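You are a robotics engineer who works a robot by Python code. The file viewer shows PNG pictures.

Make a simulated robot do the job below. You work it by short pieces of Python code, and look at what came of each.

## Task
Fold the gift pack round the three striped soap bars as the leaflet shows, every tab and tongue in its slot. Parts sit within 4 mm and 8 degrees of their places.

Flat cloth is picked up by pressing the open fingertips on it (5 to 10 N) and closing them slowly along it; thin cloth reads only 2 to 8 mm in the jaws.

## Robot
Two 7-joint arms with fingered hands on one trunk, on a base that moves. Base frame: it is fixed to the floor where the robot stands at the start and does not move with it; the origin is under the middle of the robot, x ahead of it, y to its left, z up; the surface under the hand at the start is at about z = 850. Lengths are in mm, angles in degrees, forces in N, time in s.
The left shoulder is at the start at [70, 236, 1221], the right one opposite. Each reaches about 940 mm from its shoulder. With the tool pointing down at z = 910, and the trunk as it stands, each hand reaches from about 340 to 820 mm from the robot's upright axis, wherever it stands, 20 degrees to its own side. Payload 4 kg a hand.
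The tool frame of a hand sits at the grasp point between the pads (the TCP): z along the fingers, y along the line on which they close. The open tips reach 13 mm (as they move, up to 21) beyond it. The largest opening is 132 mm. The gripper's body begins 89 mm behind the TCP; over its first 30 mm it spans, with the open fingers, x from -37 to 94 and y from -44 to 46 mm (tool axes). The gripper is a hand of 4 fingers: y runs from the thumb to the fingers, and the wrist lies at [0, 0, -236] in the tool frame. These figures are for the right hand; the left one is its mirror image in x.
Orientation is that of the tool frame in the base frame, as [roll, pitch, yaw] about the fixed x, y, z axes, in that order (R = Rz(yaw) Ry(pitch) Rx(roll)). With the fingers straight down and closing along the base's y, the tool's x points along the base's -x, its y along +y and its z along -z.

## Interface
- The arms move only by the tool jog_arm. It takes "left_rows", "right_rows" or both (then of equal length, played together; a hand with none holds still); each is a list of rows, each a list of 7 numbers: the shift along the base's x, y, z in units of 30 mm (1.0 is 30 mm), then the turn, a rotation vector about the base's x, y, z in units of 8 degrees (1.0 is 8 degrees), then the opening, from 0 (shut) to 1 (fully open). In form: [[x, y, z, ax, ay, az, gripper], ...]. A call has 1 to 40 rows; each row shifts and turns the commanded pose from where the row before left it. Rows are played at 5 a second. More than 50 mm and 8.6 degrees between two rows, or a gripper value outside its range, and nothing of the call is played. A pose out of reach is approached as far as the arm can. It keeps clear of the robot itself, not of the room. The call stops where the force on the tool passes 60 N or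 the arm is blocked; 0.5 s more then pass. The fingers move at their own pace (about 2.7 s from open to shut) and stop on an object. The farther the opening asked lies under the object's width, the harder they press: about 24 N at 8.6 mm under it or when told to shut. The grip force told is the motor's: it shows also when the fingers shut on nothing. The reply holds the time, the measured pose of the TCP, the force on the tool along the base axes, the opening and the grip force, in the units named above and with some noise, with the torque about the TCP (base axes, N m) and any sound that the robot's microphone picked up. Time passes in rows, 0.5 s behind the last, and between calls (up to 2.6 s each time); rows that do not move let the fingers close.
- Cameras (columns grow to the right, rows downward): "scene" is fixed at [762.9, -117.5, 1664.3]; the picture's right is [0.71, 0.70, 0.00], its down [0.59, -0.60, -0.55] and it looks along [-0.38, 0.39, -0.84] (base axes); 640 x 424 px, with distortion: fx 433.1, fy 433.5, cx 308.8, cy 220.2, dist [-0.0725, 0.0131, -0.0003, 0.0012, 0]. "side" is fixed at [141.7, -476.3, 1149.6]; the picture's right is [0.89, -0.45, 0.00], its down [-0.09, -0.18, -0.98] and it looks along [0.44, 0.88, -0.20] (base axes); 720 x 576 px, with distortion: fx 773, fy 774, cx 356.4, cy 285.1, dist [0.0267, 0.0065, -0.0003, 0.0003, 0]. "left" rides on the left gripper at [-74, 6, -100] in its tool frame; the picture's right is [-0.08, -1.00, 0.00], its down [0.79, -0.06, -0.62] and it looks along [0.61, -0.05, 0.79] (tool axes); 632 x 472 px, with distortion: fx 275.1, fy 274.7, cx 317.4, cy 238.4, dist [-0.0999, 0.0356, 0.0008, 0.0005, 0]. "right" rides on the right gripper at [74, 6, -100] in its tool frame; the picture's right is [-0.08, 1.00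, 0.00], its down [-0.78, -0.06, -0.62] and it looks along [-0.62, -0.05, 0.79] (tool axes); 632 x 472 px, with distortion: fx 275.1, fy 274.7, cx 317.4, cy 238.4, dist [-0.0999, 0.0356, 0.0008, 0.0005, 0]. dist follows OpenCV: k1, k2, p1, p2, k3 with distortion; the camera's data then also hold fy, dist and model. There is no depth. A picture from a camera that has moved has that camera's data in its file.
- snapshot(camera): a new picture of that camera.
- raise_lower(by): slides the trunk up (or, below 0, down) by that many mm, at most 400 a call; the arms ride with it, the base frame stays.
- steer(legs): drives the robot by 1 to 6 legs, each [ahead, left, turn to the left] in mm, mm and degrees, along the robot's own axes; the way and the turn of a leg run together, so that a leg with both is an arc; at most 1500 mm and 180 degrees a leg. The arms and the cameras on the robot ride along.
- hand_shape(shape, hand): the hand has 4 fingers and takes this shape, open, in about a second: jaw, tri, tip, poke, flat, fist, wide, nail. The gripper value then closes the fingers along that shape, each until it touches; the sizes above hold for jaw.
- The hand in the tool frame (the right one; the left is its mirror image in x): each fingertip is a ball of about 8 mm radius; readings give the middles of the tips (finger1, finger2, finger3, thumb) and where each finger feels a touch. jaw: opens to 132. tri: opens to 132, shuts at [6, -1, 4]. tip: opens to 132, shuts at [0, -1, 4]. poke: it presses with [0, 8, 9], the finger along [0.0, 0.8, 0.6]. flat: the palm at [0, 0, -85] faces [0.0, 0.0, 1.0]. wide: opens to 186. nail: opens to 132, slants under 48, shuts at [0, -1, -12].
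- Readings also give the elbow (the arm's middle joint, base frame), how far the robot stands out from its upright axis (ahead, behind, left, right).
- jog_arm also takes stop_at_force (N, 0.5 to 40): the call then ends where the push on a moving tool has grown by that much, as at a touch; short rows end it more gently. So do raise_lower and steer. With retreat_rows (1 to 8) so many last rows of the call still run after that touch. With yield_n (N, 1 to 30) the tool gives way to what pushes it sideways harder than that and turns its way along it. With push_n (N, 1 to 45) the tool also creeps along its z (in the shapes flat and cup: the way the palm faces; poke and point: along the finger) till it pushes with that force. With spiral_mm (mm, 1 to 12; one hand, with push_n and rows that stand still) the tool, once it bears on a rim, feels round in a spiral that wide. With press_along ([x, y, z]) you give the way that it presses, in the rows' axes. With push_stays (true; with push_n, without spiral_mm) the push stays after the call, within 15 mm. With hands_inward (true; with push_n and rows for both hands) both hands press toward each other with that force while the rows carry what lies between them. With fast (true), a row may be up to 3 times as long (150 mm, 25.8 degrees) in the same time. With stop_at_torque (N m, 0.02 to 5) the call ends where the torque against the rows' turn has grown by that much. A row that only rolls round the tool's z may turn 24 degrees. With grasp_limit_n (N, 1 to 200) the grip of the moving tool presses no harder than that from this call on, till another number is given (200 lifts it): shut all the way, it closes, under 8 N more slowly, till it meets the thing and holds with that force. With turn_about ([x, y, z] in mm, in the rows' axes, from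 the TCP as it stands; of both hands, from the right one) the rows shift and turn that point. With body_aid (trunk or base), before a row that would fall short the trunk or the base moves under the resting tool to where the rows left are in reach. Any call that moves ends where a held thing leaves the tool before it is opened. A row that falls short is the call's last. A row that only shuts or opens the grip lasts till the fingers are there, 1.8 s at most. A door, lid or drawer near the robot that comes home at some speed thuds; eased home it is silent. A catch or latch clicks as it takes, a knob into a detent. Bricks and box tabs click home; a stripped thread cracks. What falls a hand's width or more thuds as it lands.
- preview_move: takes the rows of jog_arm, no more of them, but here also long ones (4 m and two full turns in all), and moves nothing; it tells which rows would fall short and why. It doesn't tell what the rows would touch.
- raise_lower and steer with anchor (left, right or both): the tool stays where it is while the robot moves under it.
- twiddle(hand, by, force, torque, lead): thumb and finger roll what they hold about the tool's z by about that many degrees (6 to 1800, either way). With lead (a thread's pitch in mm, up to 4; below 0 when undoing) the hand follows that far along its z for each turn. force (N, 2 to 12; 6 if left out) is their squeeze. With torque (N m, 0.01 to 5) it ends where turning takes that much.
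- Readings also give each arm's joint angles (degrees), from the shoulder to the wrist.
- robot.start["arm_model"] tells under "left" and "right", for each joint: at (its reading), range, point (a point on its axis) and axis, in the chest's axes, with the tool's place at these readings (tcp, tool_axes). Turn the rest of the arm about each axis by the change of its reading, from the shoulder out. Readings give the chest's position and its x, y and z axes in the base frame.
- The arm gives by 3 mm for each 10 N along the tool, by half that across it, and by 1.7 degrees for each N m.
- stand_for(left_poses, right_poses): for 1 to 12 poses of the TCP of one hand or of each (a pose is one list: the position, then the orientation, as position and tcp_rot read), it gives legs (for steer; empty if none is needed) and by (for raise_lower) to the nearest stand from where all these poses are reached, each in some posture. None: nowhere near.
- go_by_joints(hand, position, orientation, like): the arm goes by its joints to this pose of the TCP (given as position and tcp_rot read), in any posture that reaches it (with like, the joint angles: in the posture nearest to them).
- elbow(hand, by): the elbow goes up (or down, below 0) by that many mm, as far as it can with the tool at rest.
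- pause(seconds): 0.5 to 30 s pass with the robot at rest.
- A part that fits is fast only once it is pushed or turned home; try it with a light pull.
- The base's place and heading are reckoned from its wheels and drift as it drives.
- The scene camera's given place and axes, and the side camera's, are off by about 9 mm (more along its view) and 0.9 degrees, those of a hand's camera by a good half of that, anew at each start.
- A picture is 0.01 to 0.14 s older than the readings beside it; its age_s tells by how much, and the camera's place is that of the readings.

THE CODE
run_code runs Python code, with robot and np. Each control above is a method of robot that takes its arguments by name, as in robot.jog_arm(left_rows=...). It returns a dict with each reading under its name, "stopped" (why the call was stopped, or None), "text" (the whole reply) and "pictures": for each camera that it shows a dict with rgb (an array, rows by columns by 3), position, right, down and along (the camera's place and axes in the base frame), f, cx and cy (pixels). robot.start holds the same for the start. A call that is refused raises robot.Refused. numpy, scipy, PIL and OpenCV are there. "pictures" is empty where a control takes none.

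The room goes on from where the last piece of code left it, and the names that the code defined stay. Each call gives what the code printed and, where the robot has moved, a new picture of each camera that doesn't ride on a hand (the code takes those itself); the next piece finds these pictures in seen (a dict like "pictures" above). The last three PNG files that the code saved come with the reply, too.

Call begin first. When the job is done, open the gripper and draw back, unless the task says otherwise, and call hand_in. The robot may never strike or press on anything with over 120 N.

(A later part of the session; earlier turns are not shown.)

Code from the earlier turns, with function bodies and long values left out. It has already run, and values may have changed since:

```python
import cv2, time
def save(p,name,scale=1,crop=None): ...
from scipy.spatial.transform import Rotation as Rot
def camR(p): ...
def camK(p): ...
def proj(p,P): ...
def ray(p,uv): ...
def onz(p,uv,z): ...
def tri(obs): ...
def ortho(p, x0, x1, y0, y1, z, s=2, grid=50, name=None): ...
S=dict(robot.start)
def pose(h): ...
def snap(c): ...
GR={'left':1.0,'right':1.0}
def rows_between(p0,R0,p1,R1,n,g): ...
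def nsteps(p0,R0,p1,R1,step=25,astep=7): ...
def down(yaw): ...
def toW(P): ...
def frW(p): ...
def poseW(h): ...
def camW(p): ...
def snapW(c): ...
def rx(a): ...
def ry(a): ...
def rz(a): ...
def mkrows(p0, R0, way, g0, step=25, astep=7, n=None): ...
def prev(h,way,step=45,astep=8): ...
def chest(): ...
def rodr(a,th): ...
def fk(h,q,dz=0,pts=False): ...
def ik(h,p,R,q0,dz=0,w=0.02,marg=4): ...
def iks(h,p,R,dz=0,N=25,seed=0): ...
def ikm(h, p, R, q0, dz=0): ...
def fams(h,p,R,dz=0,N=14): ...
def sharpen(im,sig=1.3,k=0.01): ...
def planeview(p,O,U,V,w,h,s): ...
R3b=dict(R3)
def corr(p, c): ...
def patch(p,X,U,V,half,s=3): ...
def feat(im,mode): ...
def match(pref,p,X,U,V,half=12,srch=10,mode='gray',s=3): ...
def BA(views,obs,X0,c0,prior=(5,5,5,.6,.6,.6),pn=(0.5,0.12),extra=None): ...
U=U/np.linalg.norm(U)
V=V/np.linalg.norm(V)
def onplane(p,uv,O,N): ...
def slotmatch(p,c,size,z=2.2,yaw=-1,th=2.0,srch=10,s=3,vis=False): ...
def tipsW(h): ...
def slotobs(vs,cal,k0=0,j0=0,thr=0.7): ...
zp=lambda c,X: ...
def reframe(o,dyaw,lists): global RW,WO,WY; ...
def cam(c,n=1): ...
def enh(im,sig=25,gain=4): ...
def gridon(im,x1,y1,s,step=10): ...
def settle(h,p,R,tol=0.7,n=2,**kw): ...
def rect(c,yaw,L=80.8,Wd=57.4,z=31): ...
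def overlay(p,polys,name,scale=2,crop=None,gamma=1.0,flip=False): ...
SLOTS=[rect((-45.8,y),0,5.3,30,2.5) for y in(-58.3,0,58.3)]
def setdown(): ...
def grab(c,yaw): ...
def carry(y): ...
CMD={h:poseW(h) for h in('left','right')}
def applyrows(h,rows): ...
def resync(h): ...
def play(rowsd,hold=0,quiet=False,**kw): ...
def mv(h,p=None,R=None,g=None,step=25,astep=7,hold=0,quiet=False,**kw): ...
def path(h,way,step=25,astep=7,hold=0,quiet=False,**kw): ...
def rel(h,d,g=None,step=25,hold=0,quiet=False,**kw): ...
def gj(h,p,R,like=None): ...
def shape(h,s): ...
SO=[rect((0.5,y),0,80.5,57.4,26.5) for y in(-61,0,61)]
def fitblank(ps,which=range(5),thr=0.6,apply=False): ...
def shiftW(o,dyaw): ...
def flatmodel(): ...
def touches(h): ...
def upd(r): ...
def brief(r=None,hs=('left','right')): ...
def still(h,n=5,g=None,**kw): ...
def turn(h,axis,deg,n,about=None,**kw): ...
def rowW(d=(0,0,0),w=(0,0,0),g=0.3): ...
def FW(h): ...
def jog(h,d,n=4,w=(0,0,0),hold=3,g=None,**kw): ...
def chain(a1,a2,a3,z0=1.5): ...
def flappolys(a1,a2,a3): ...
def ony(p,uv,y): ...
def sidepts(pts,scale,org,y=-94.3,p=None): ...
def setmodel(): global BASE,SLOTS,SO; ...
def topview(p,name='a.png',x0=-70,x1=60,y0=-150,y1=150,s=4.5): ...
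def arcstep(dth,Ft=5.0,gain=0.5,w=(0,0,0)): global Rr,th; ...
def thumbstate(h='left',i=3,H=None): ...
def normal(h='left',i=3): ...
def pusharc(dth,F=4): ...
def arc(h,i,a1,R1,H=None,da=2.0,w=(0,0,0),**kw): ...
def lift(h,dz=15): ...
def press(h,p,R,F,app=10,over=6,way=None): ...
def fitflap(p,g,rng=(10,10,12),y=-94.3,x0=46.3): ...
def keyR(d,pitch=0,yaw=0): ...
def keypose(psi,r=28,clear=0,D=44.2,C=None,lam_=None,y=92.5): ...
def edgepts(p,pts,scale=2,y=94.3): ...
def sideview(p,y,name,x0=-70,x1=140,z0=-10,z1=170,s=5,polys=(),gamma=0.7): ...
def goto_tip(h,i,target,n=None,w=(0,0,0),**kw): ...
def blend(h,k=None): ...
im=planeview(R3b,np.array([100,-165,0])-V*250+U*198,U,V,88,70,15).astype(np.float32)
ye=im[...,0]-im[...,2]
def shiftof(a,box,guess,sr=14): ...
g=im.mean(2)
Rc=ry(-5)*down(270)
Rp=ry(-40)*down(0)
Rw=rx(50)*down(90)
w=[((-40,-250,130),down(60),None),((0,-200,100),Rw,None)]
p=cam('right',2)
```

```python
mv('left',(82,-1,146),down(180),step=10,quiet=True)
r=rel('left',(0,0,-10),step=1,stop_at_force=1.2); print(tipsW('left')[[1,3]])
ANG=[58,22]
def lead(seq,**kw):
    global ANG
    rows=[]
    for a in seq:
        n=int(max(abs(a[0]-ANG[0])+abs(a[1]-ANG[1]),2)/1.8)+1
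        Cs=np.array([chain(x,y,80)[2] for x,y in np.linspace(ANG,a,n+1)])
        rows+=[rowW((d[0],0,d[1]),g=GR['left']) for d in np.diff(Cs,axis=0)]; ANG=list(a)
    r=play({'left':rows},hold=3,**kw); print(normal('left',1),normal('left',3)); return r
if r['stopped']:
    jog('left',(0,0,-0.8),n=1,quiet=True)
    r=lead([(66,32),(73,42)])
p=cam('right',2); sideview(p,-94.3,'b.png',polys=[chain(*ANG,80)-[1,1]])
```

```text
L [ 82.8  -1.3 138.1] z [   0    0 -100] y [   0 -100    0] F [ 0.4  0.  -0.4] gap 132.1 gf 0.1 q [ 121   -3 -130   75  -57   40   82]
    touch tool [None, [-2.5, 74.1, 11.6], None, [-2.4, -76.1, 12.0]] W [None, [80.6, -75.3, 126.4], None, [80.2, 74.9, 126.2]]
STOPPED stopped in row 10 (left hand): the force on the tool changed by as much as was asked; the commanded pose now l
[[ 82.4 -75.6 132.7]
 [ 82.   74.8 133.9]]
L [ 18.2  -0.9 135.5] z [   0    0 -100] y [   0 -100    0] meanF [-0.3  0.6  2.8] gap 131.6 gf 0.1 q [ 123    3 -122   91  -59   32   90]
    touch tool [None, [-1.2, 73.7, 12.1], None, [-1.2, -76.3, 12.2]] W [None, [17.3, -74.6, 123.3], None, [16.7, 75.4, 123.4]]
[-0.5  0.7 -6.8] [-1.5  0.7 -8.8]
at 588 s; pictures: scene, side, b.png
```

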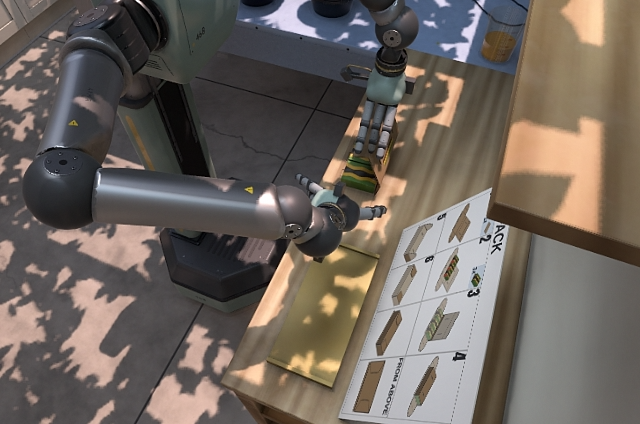

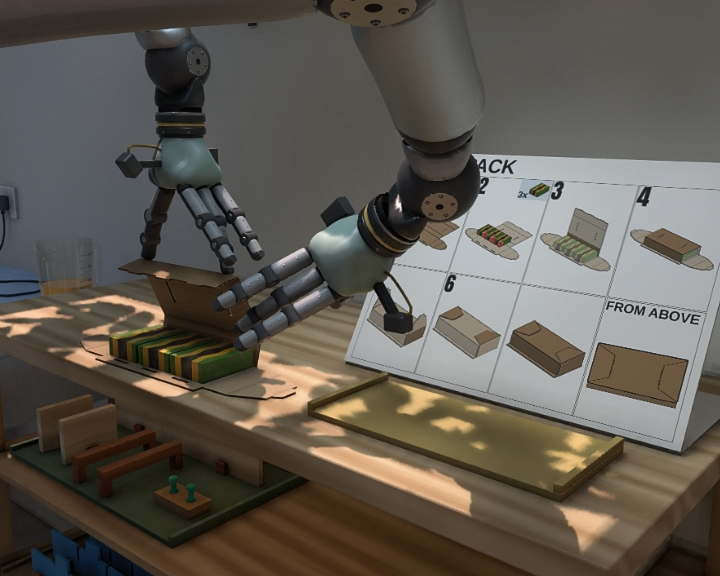

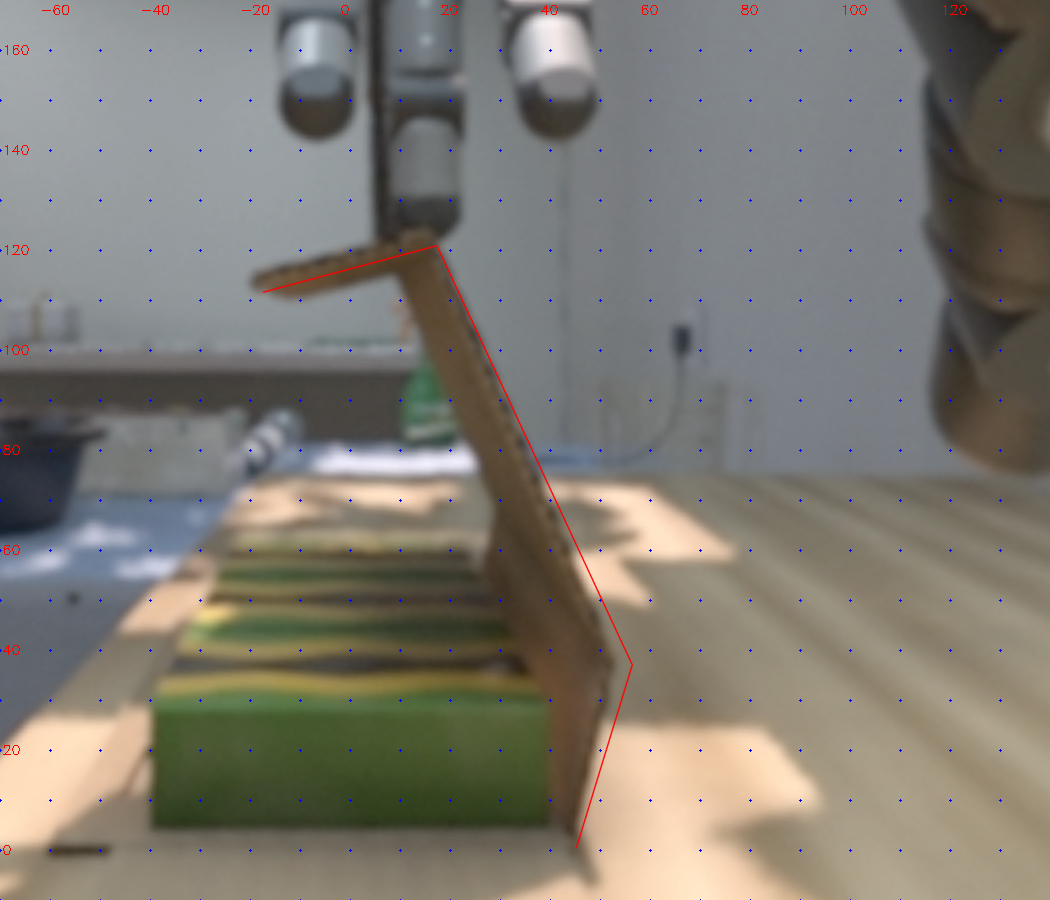

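```python
jog('left',(0.5,0,-1.2),n=1,quiet=True)
r=lead([(74,58)]); r=lead([(76,75)]); r=lead([(77,90)])
p=cam('right',2); sideview(p,-94.3,'b.png',x0=-80,x1=80,z1=100,s=7,polys=[chain(*ANG,80)-[1,1]])
p=cam('left',2); overlay(p,SLOTS,'a.png',3,(90,40,560,300),flip=True,gamma=0.7)
```

```text
L [ -5.5  -0.5 118.7] z [   0    1 -100] y [   0 -100   -1] meanF [-0.1 -0.   1.6] gap 131.6 gf 0.0 q [ 122    3 -122   96  -57   28   94]
    touch tool [None, None, None, [-5.7, -77.3, 10.6]] W [None, None, None, [-11.5, 76.8, 108.5]]
None [-5.7  3.5 -6.9]
L [-24.3   0.4  96.4] z [   0    0 -100] y [   0 -100    0] meanF [0.2 0.2 1.4] gap 131.0 gf 0.0 q [ 120    4 -121  100  -57   24   98]
    touch tool [None, None, None, [-4.5, -79.9, 12.2]] W [None, None, None, [-28.8, 80.4, 84.5]]
None [-5.1  6.7 -7.9]
L [-36.1  -0.6  71.4] z [   0    0 -100] y [   0 -100    0] meanF [-0.2  0.4  1.8] gap 130.5 gf 0.1 q [ 118    4 -122  102  -55   21   99]
    touch tool [None, None, None, [-2.0, -73.9, 13.6]] W [None, None, None, [-38.2, 73.3, 58.1]]
None [-2.6  0.7 -9.3]
at 597 s; pictures: scene, side, b.png, a.png
```

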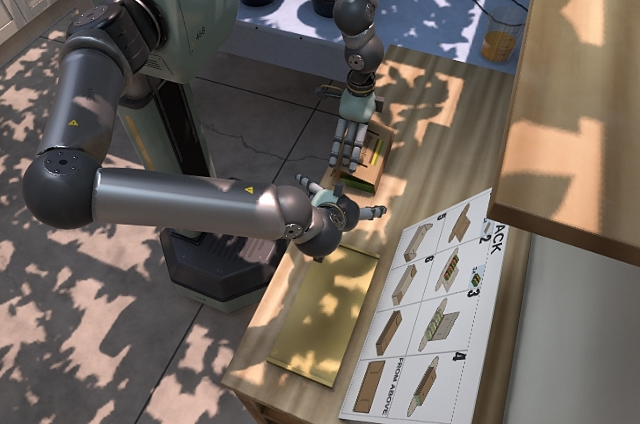

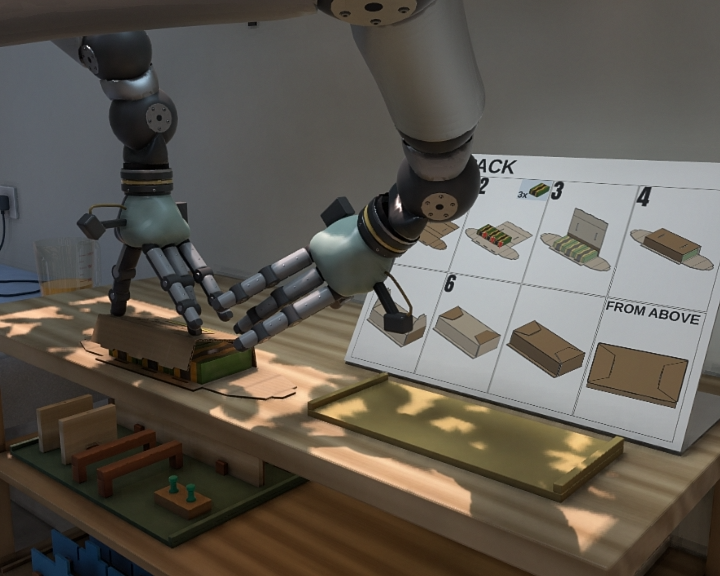

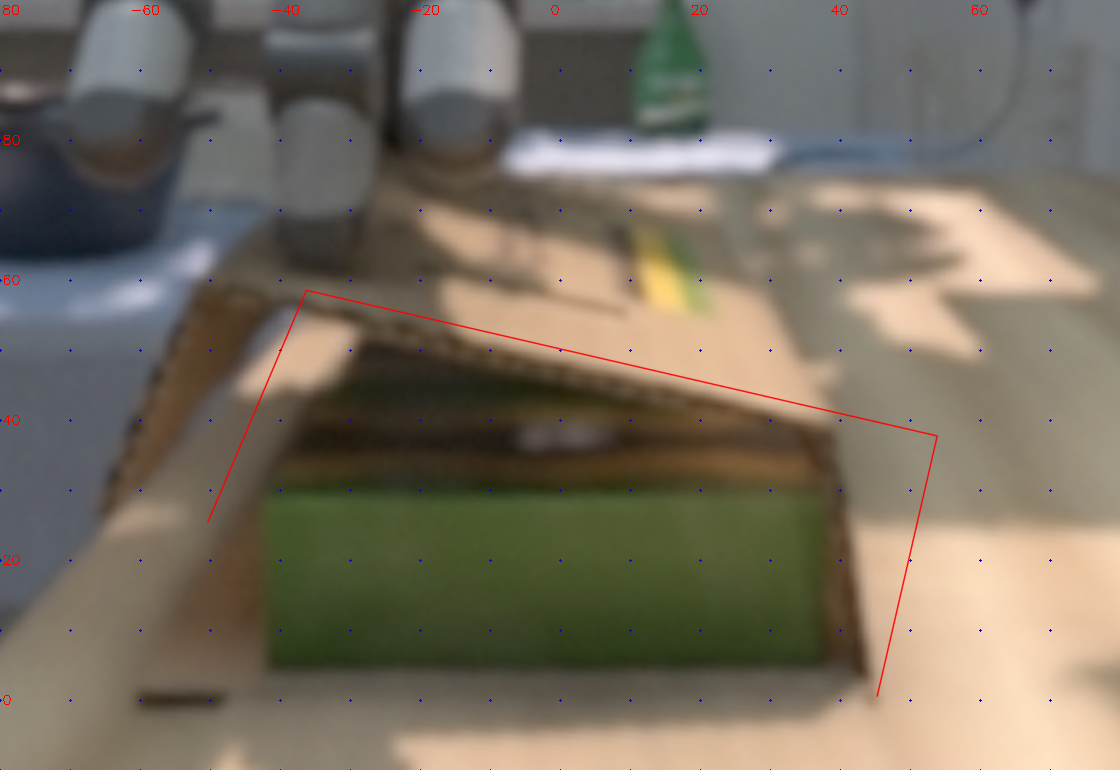

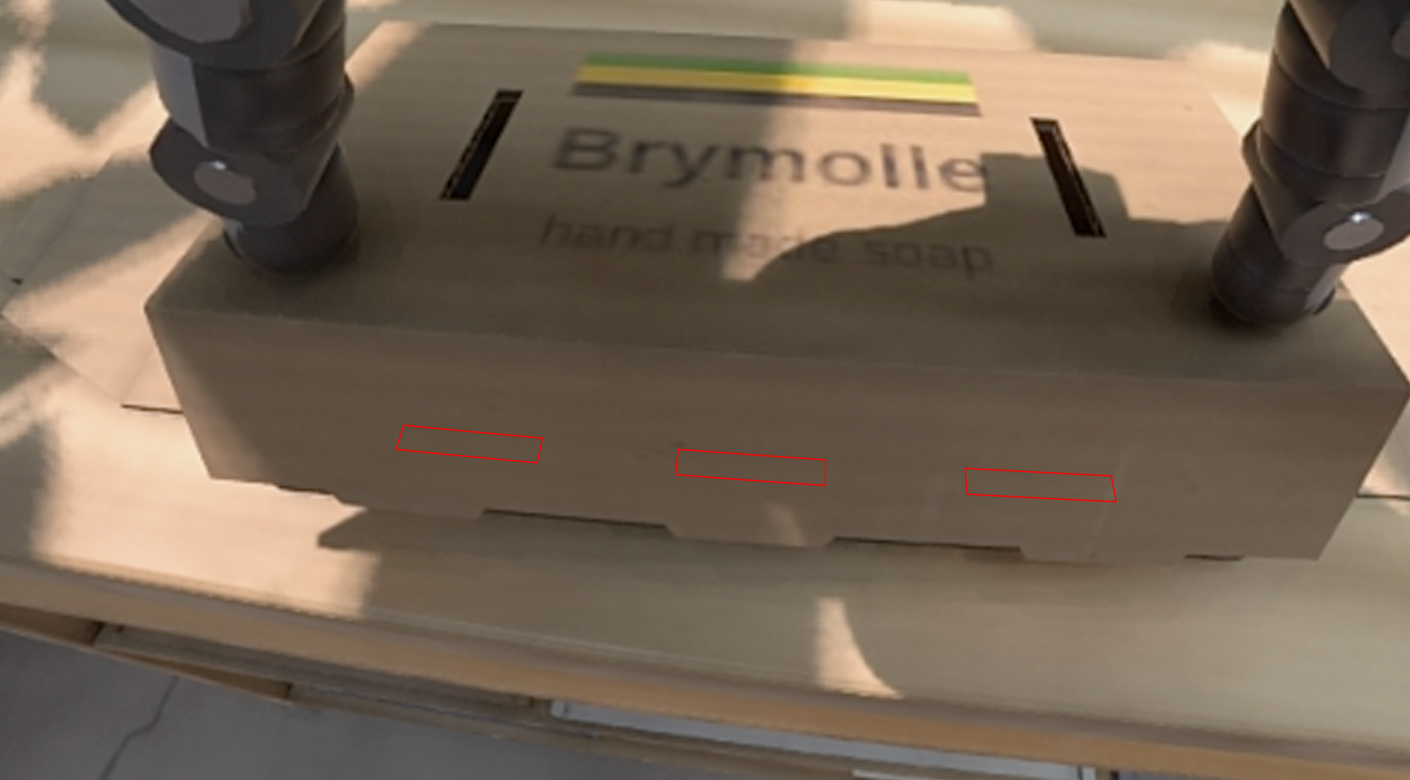

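```python
r=jog('left',(12,0,-2),n=10)
p=cam('right',2); sideview(p,-94.3,'b.png',x0=-80,x1=80,z1=100,s=7)
p=cam('left',2); overlay(p,SLOTS,'a.png',3,(90,40,560,300),flip=True,gamma=0.7)
```

```text
L [-23.1  -0.   68.6] z [   0    0 -100] y [   0 -100    0] meanF [-0.5  0.1  1.3] gap 130.5 gf 0.0 q [ 117    3 -123  100  -55   21   97]
    touch tool [None, None, None, [-3.1, -74.1, 11.5]] W [None, None, None, [-26.4, 74.1, 57.0]]
at 600 s; pictures: scene, side, b.png, a.png
```

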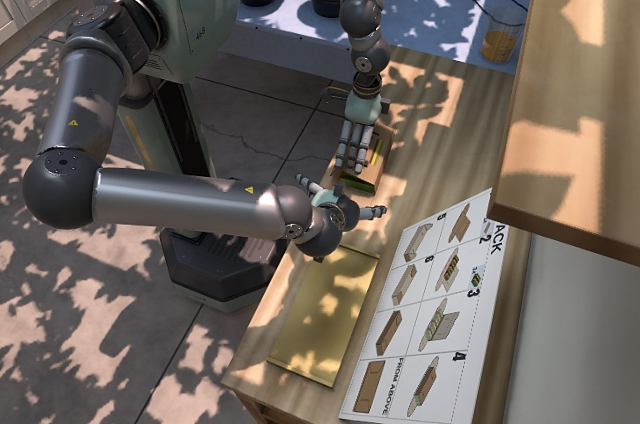

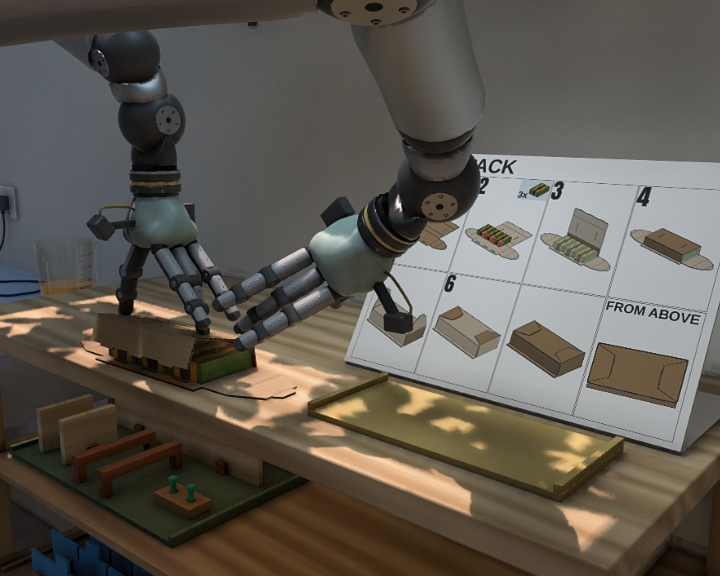

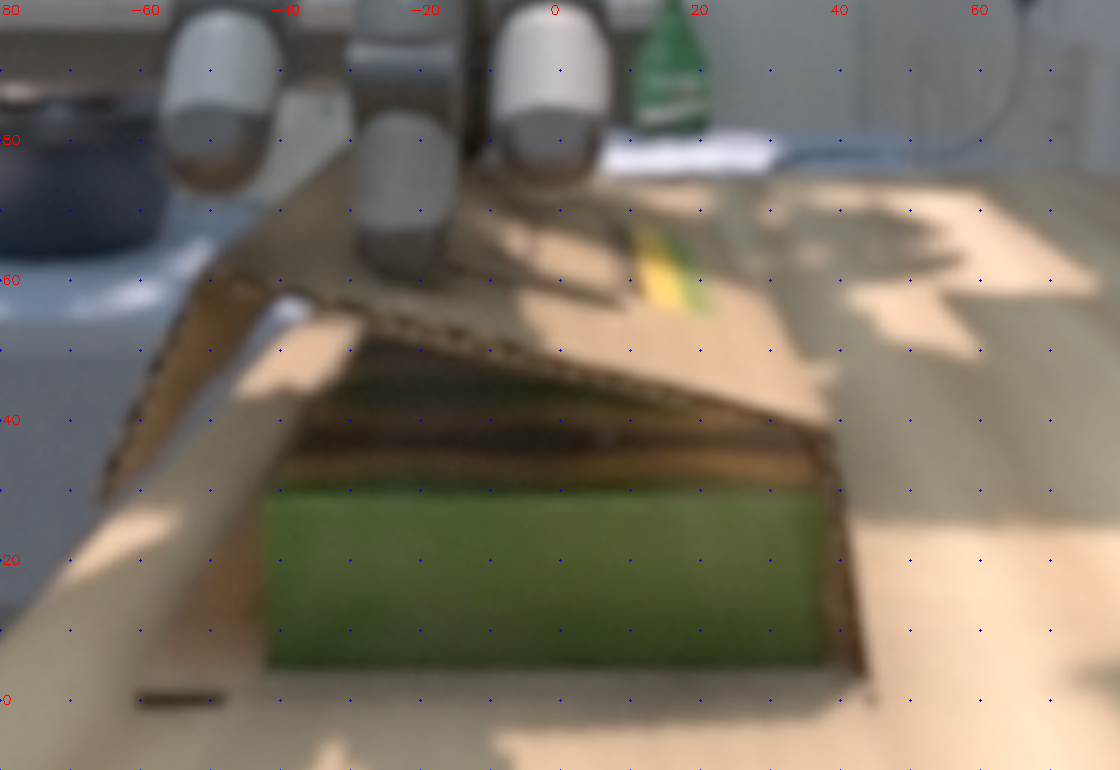

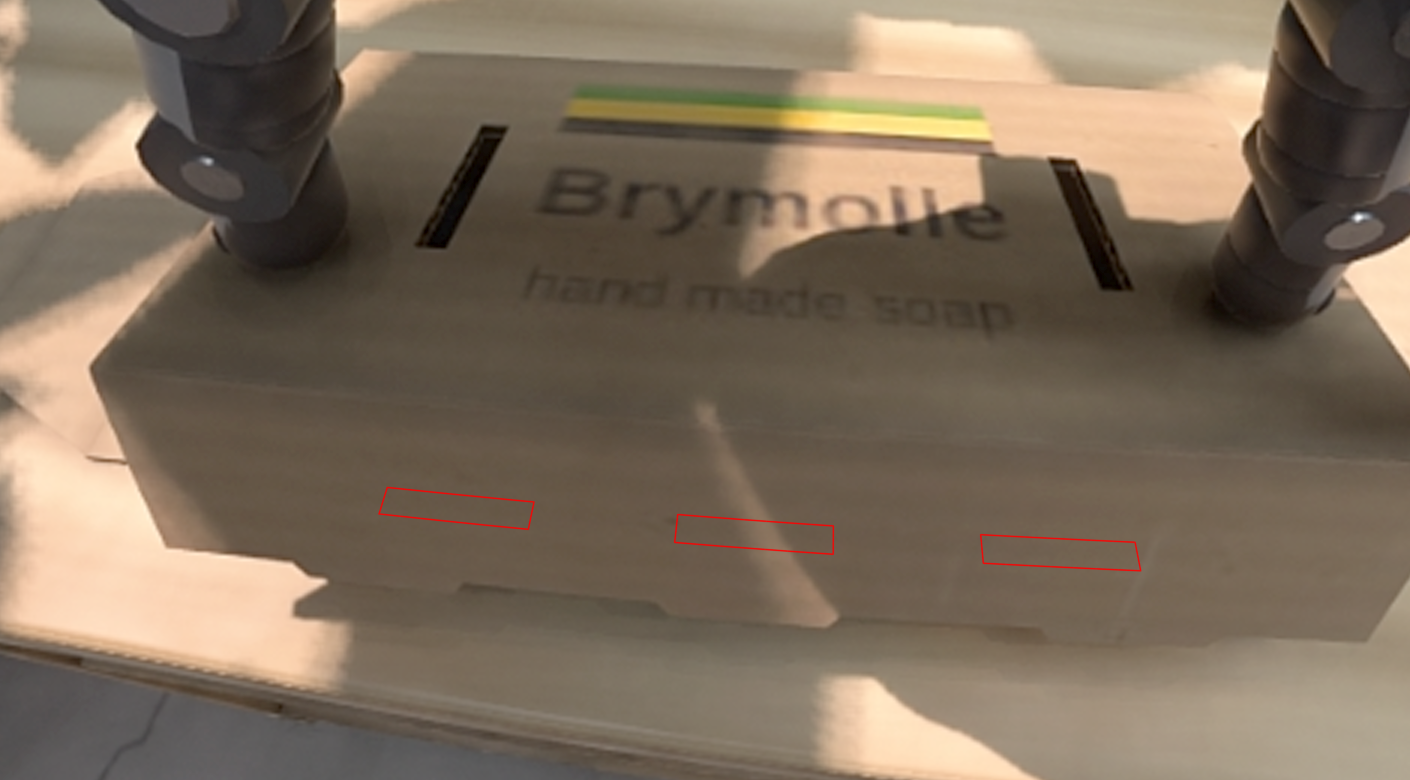

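```python
def pinchpose(th,fi,lean,side=-1):
    # th, fi: ball centres (W); lean: tool z tilted toward the pack (deg)
    th=np.array(th,float); fi=np.array(fi,float); D=np.linalg.norm(fi-th); y=(fi-th)/D
    z=np.array([0,-side*np.sin(np.radians(lean)),-np.cos(np.radians(lean))]); z-=y*(y@z); z/=np.linalg.norm(z)
    R=Rot.from_matrix(np.c_[np.cross(y,z),y,z]); g=(D-18)/132
    return th+y*(10+66*g)-4.5*z,R,g
jog('left',(-3,10,0.5),n=8)
p1,R1_,g1=pinchpose((58,-83,13),(-80,-83,37),42); print(p1,g1)
zt=R1_.as_matrix()[:,2]
prev('right',[(p1-70*zt,R1_,None),(p1,R1_,None)])
mv('right',p1-70*zt,R1_,g=g1,step=12,hold=2)
r=mv('right',p1-25*zt,R1_,step=5,stop_at_force=2,hold=1); print(tipsW('right'),tipsW('left'))
p=cam('right',2); overlay(p,list(tipsW('right')),'a.png',gamma=0.7)
```

```text
L [-27.4   9.7  68.5] z [   0    0 -100] y [   0 -100    0] meanF [ 0.5 -1.   1.1] gap 131.1 gf 0.1 q [ 117    5 -123  102  -55   21   97]
    touch tool [None, None, None, [-2.3, -74.1, 12.5]] W [None, None, None, [-29.9, 83.8, 56.0]]
[-11.4 -86.   28.4] 0.9247834118117048
PREVIEW 4 rows: every row is in reach
right fingertips at the last pose, as now bent (base frame): [[313.0, 319.0, 890.0], [327.0, 357.0, 887.0], [303.0, 352.0, 920.0], [461.0, 417.0, 863.0]]
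R [  -2.  -132.9   78.7] z [-12  67 -73] y [-99   1  17] meanF [-0.1  0.2 -0.6] gap 121.6 gf 0.1 q [ 103   51 -119   99  -41   39  -30]
R [  -7.  -103.1   47.7] z [-12  67 -73] y [-99   1  17] F [-0.3 -0.5 -0.2] gap 121.6 gf 0.1 q [  98   49 -118  100  -38   34  -28]
[[-107.9 -126.2   57.1]
 [ -74.3  -98.2   55.1]
 [-103.4  -93.4   89.1]
 [  61.7 -100.6   33.2]] [[-50.  -93.3  81.1]
 [-27.3 -63.7  63.3]
 [ -4.1 -91.5  80.7]
 [-27.4  84.4  64.4]]
at 607 s; pictures: scene, side, a.png
```

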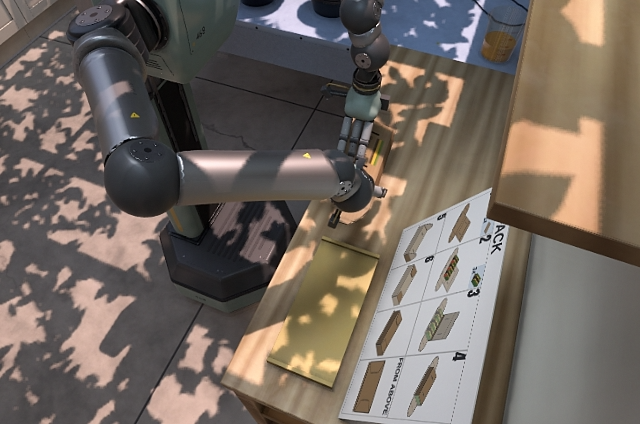

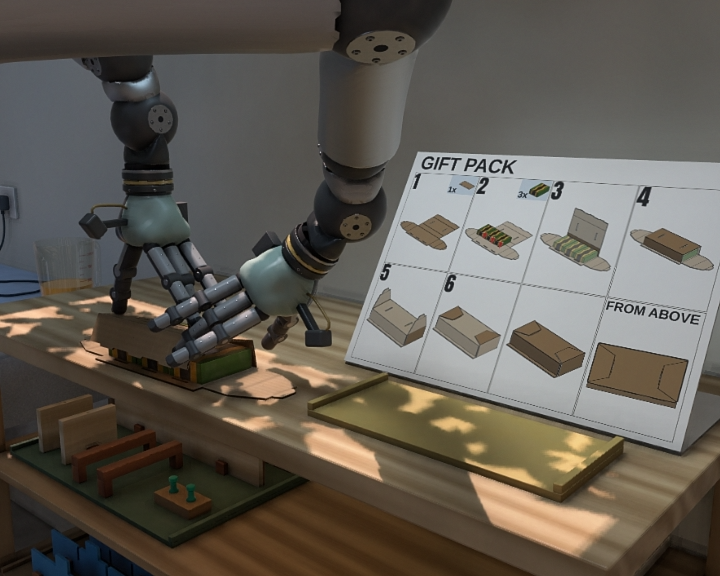

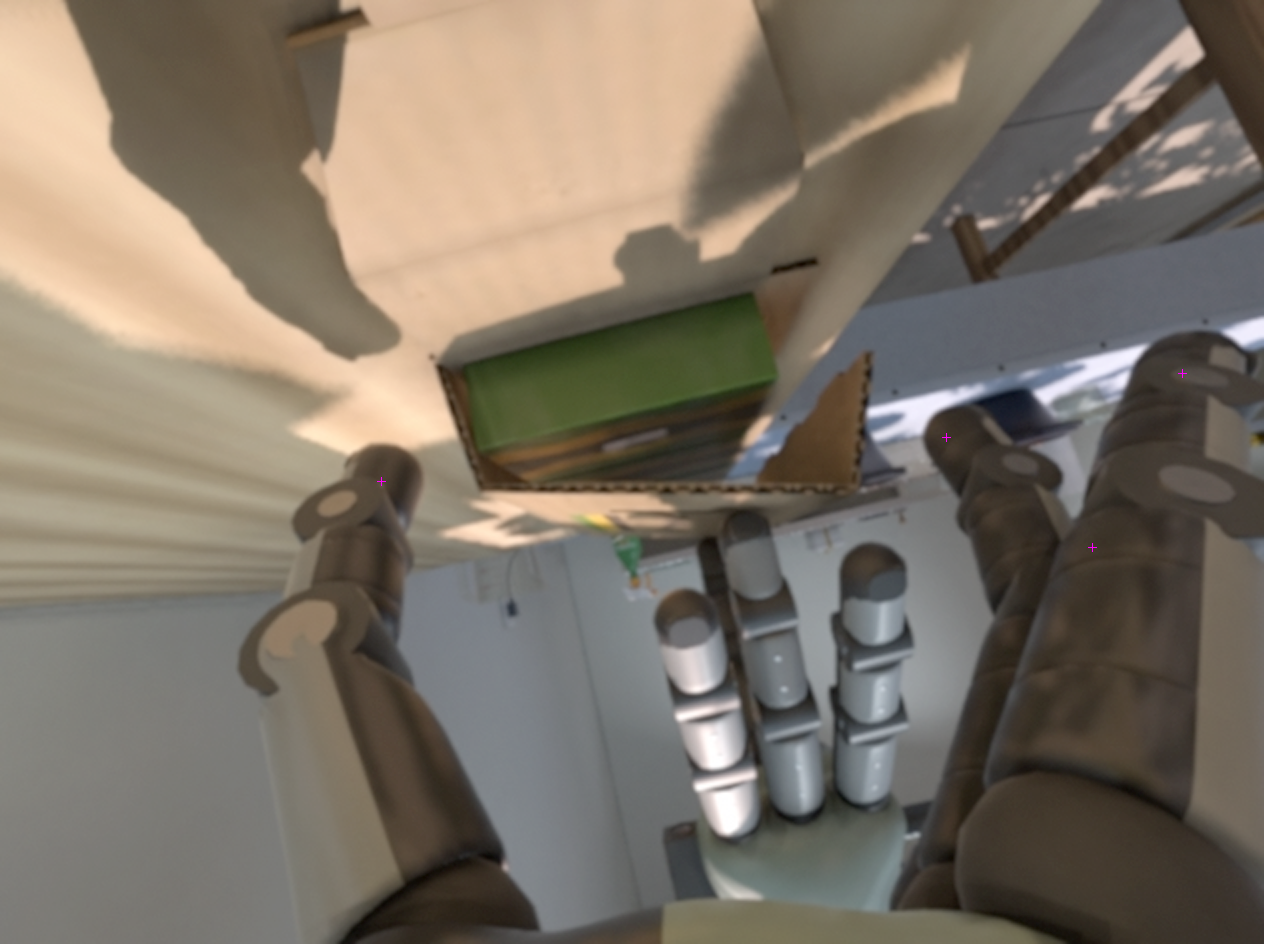

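```python
import inspect
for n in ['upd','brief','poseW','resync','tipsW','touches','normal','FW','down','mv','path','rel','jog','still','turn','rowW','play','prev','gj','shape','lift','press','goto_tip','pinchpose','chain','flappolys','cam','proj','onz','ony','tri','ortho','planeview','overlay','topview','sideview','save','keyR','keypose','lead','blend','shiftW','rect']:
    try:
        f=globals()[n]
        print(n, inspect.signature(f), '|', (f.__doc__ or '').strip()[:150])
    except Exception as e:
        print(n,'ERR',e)
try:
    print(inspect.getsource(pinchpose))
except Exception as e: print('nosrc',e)
print(p1,R1_,g1)
print(CMD, GR)
print(tipsW('right'), tipsW('left'))
```

```text
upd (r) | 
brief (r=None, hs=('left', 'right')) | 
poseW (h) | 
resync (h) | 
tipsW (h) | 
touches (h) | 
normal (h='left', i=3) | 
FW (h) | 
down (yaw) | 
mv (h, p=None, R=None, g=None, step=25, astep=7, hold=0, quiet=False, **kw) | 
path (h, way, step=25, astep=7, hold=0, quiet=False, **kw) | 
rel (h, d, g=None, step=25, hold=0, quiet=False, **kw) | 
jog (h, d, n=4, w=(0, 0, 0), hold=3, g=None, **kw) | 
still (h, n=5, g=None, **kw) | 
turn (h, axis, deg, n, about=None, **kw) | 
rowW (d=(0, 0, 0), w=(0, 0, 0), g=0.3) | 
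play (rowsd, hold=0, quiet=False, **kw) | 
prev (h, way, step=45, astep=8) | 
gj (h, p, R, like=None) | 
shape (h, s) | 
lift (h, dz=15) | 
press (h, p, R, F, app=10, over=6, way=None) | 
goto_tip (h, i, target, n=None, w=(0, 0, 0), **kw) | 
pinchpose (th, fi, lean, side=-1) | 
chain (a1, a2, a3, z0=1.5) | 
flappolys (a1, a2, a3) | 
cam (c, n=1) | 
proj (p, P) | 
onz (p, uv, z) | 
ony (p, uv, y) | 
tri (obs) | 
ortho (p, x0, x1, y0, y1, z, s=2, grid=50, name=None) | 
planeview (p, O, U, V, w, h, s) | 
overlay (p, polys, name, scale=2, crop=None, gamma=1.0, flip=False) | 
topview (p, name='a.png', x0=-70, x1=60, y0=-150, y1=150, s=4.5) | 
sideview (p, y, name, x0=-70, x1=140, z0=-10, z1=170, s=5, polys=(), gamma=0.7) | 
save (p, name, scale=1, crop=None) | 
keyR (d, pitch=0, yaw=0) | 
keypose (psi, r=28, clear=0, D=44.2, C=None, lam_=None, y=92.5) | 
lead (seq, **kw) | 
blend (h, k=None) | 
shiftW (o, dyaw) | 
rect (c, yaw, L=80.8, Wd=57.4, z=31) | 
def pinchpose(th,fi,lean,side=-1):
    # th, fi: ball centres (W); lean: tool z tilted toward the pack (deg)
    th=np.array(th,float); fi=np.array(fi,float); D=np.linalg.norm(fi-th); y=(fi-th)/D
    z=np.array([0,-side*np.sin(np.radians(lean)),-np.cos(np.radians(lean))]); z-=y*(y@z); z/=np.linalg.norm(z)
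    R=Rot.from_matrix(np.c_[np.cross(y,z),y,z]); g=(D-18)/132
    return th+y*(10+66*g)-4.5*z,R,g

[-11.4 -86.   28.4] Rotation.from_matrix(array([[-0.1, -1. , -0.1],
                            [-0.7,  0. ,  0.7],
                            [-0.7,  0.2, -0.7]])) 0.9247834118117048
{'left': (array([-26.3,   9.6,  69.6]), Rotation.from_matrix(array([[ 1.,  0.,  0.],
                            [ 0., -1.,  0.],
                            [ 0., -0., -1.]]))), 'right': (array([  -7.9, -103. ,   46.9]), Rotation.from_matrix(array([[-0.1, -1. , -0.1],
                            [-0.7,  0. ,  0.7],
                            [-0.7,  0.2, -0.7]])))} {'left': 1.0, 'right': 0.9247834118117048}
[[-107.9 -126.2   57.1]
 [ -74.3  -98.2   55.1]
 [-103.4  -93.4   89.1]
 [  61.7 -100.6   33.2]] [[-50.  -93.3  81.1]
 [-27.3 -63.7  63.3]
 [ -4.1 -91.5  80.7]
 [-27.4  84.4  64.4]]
at 607 s; pictures: none, as the robot has not moved
```

```python
pr=cam('right'); pl=cam('left'); ps=cam('side')
save(pr,'a.png',2); save(pl,'b.png',2); save(ps,'c.png',2)
```

```text
at 607 s; pictures: a.png, b.png, c.png
```

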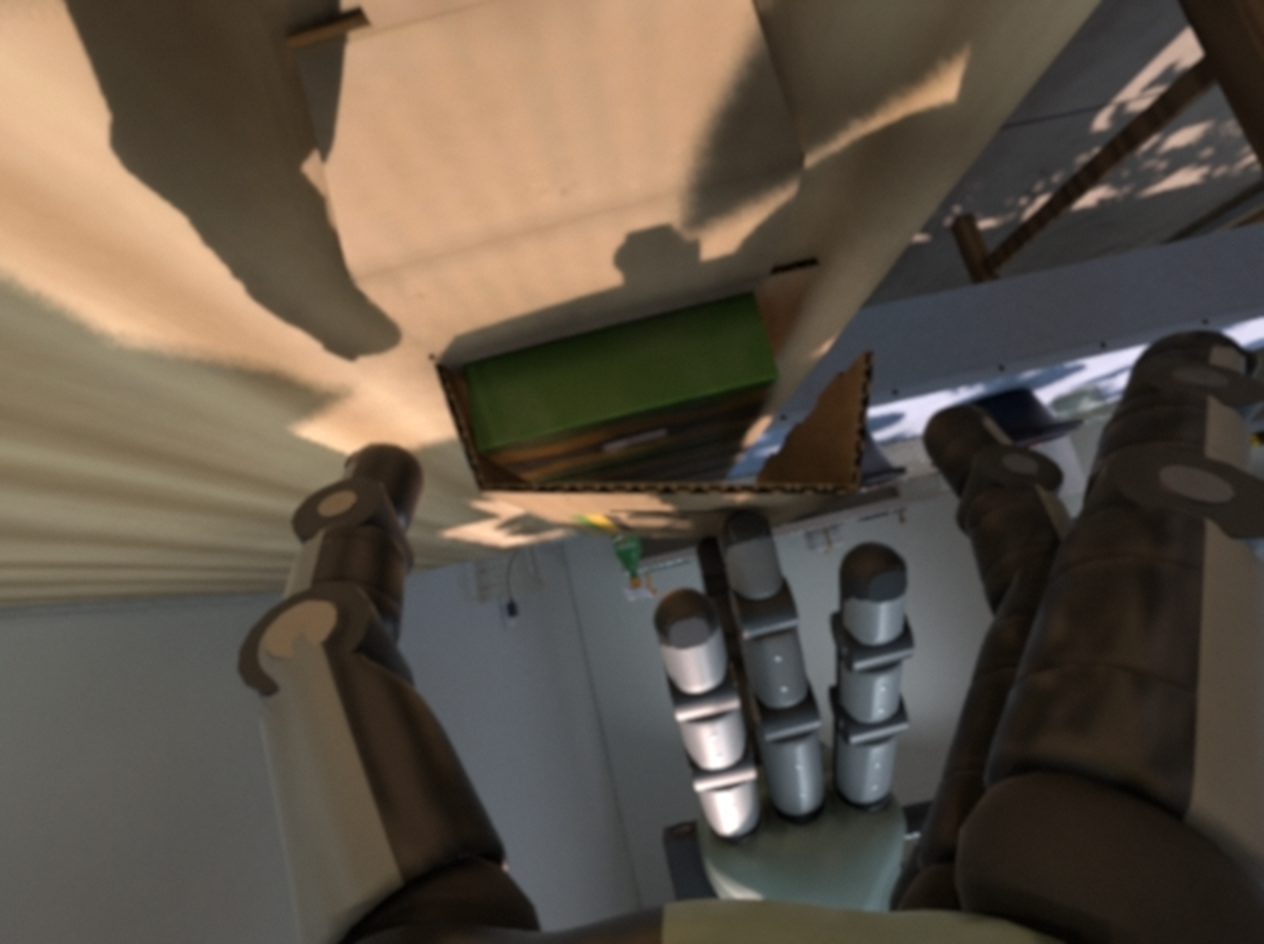

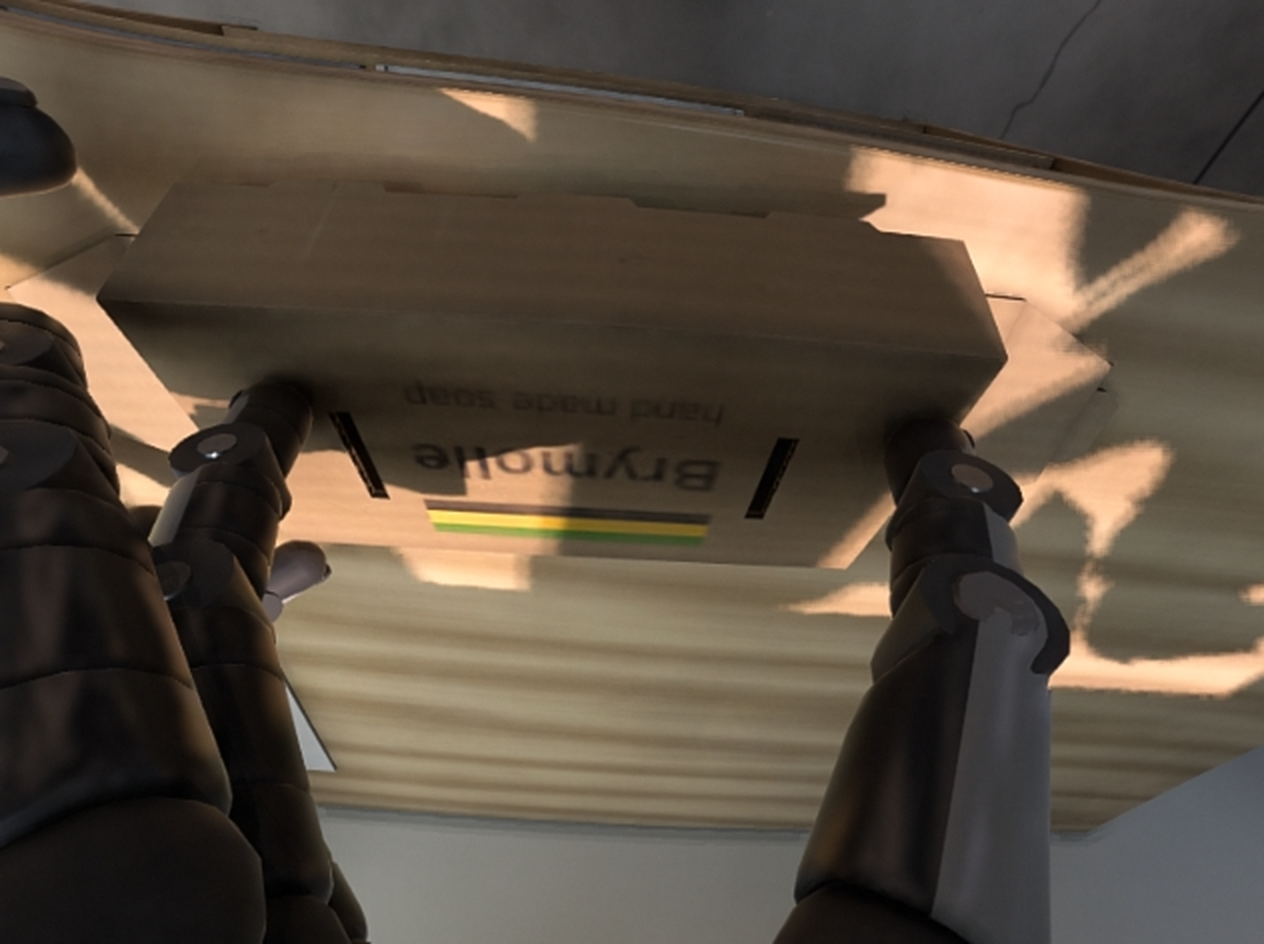

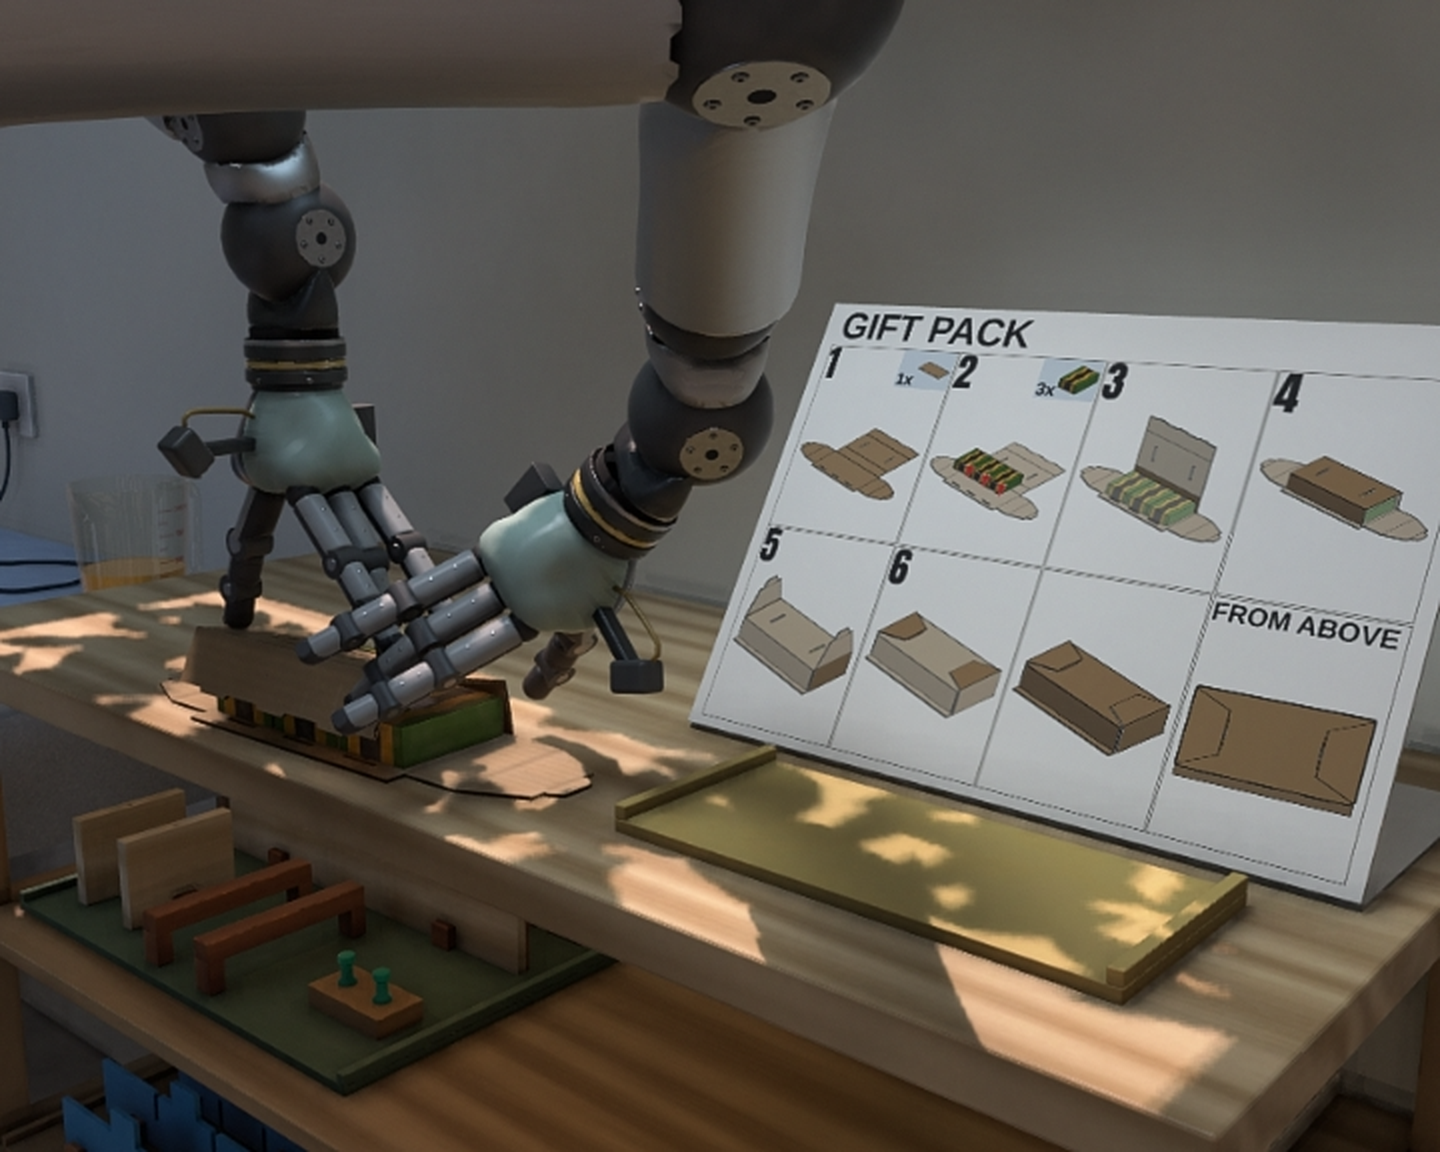

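```python
r=mv('right',p1,R1_,step=5,stop_at_force=2,hold=2)
print(tipsW('right'))
pr=cam('right',2)
sideview(pr,-94.3,'a.png',x0=-100,x1=80,z0=-10,z1=90,s=7,polys=[chain(98,69,77)])
save(pr,'b.png',2)
```

```text
R [-10.6 -86.1  28.2] z [-13  68 -73] y [-98   0  17] meanF [-0.1 -0.   0.1] gap 121.6 gf 0.1 q [  97   46 -120   99  -34   33  -27]
[[-113.4 -111.4   39.3]
 [ -79.7  -83.2   35.7]
 [-106.9  -77.    69.9]
 [  58.   -83.2   13.4]]
at 609 s; pictures: scene, side, a.png, b.png
```

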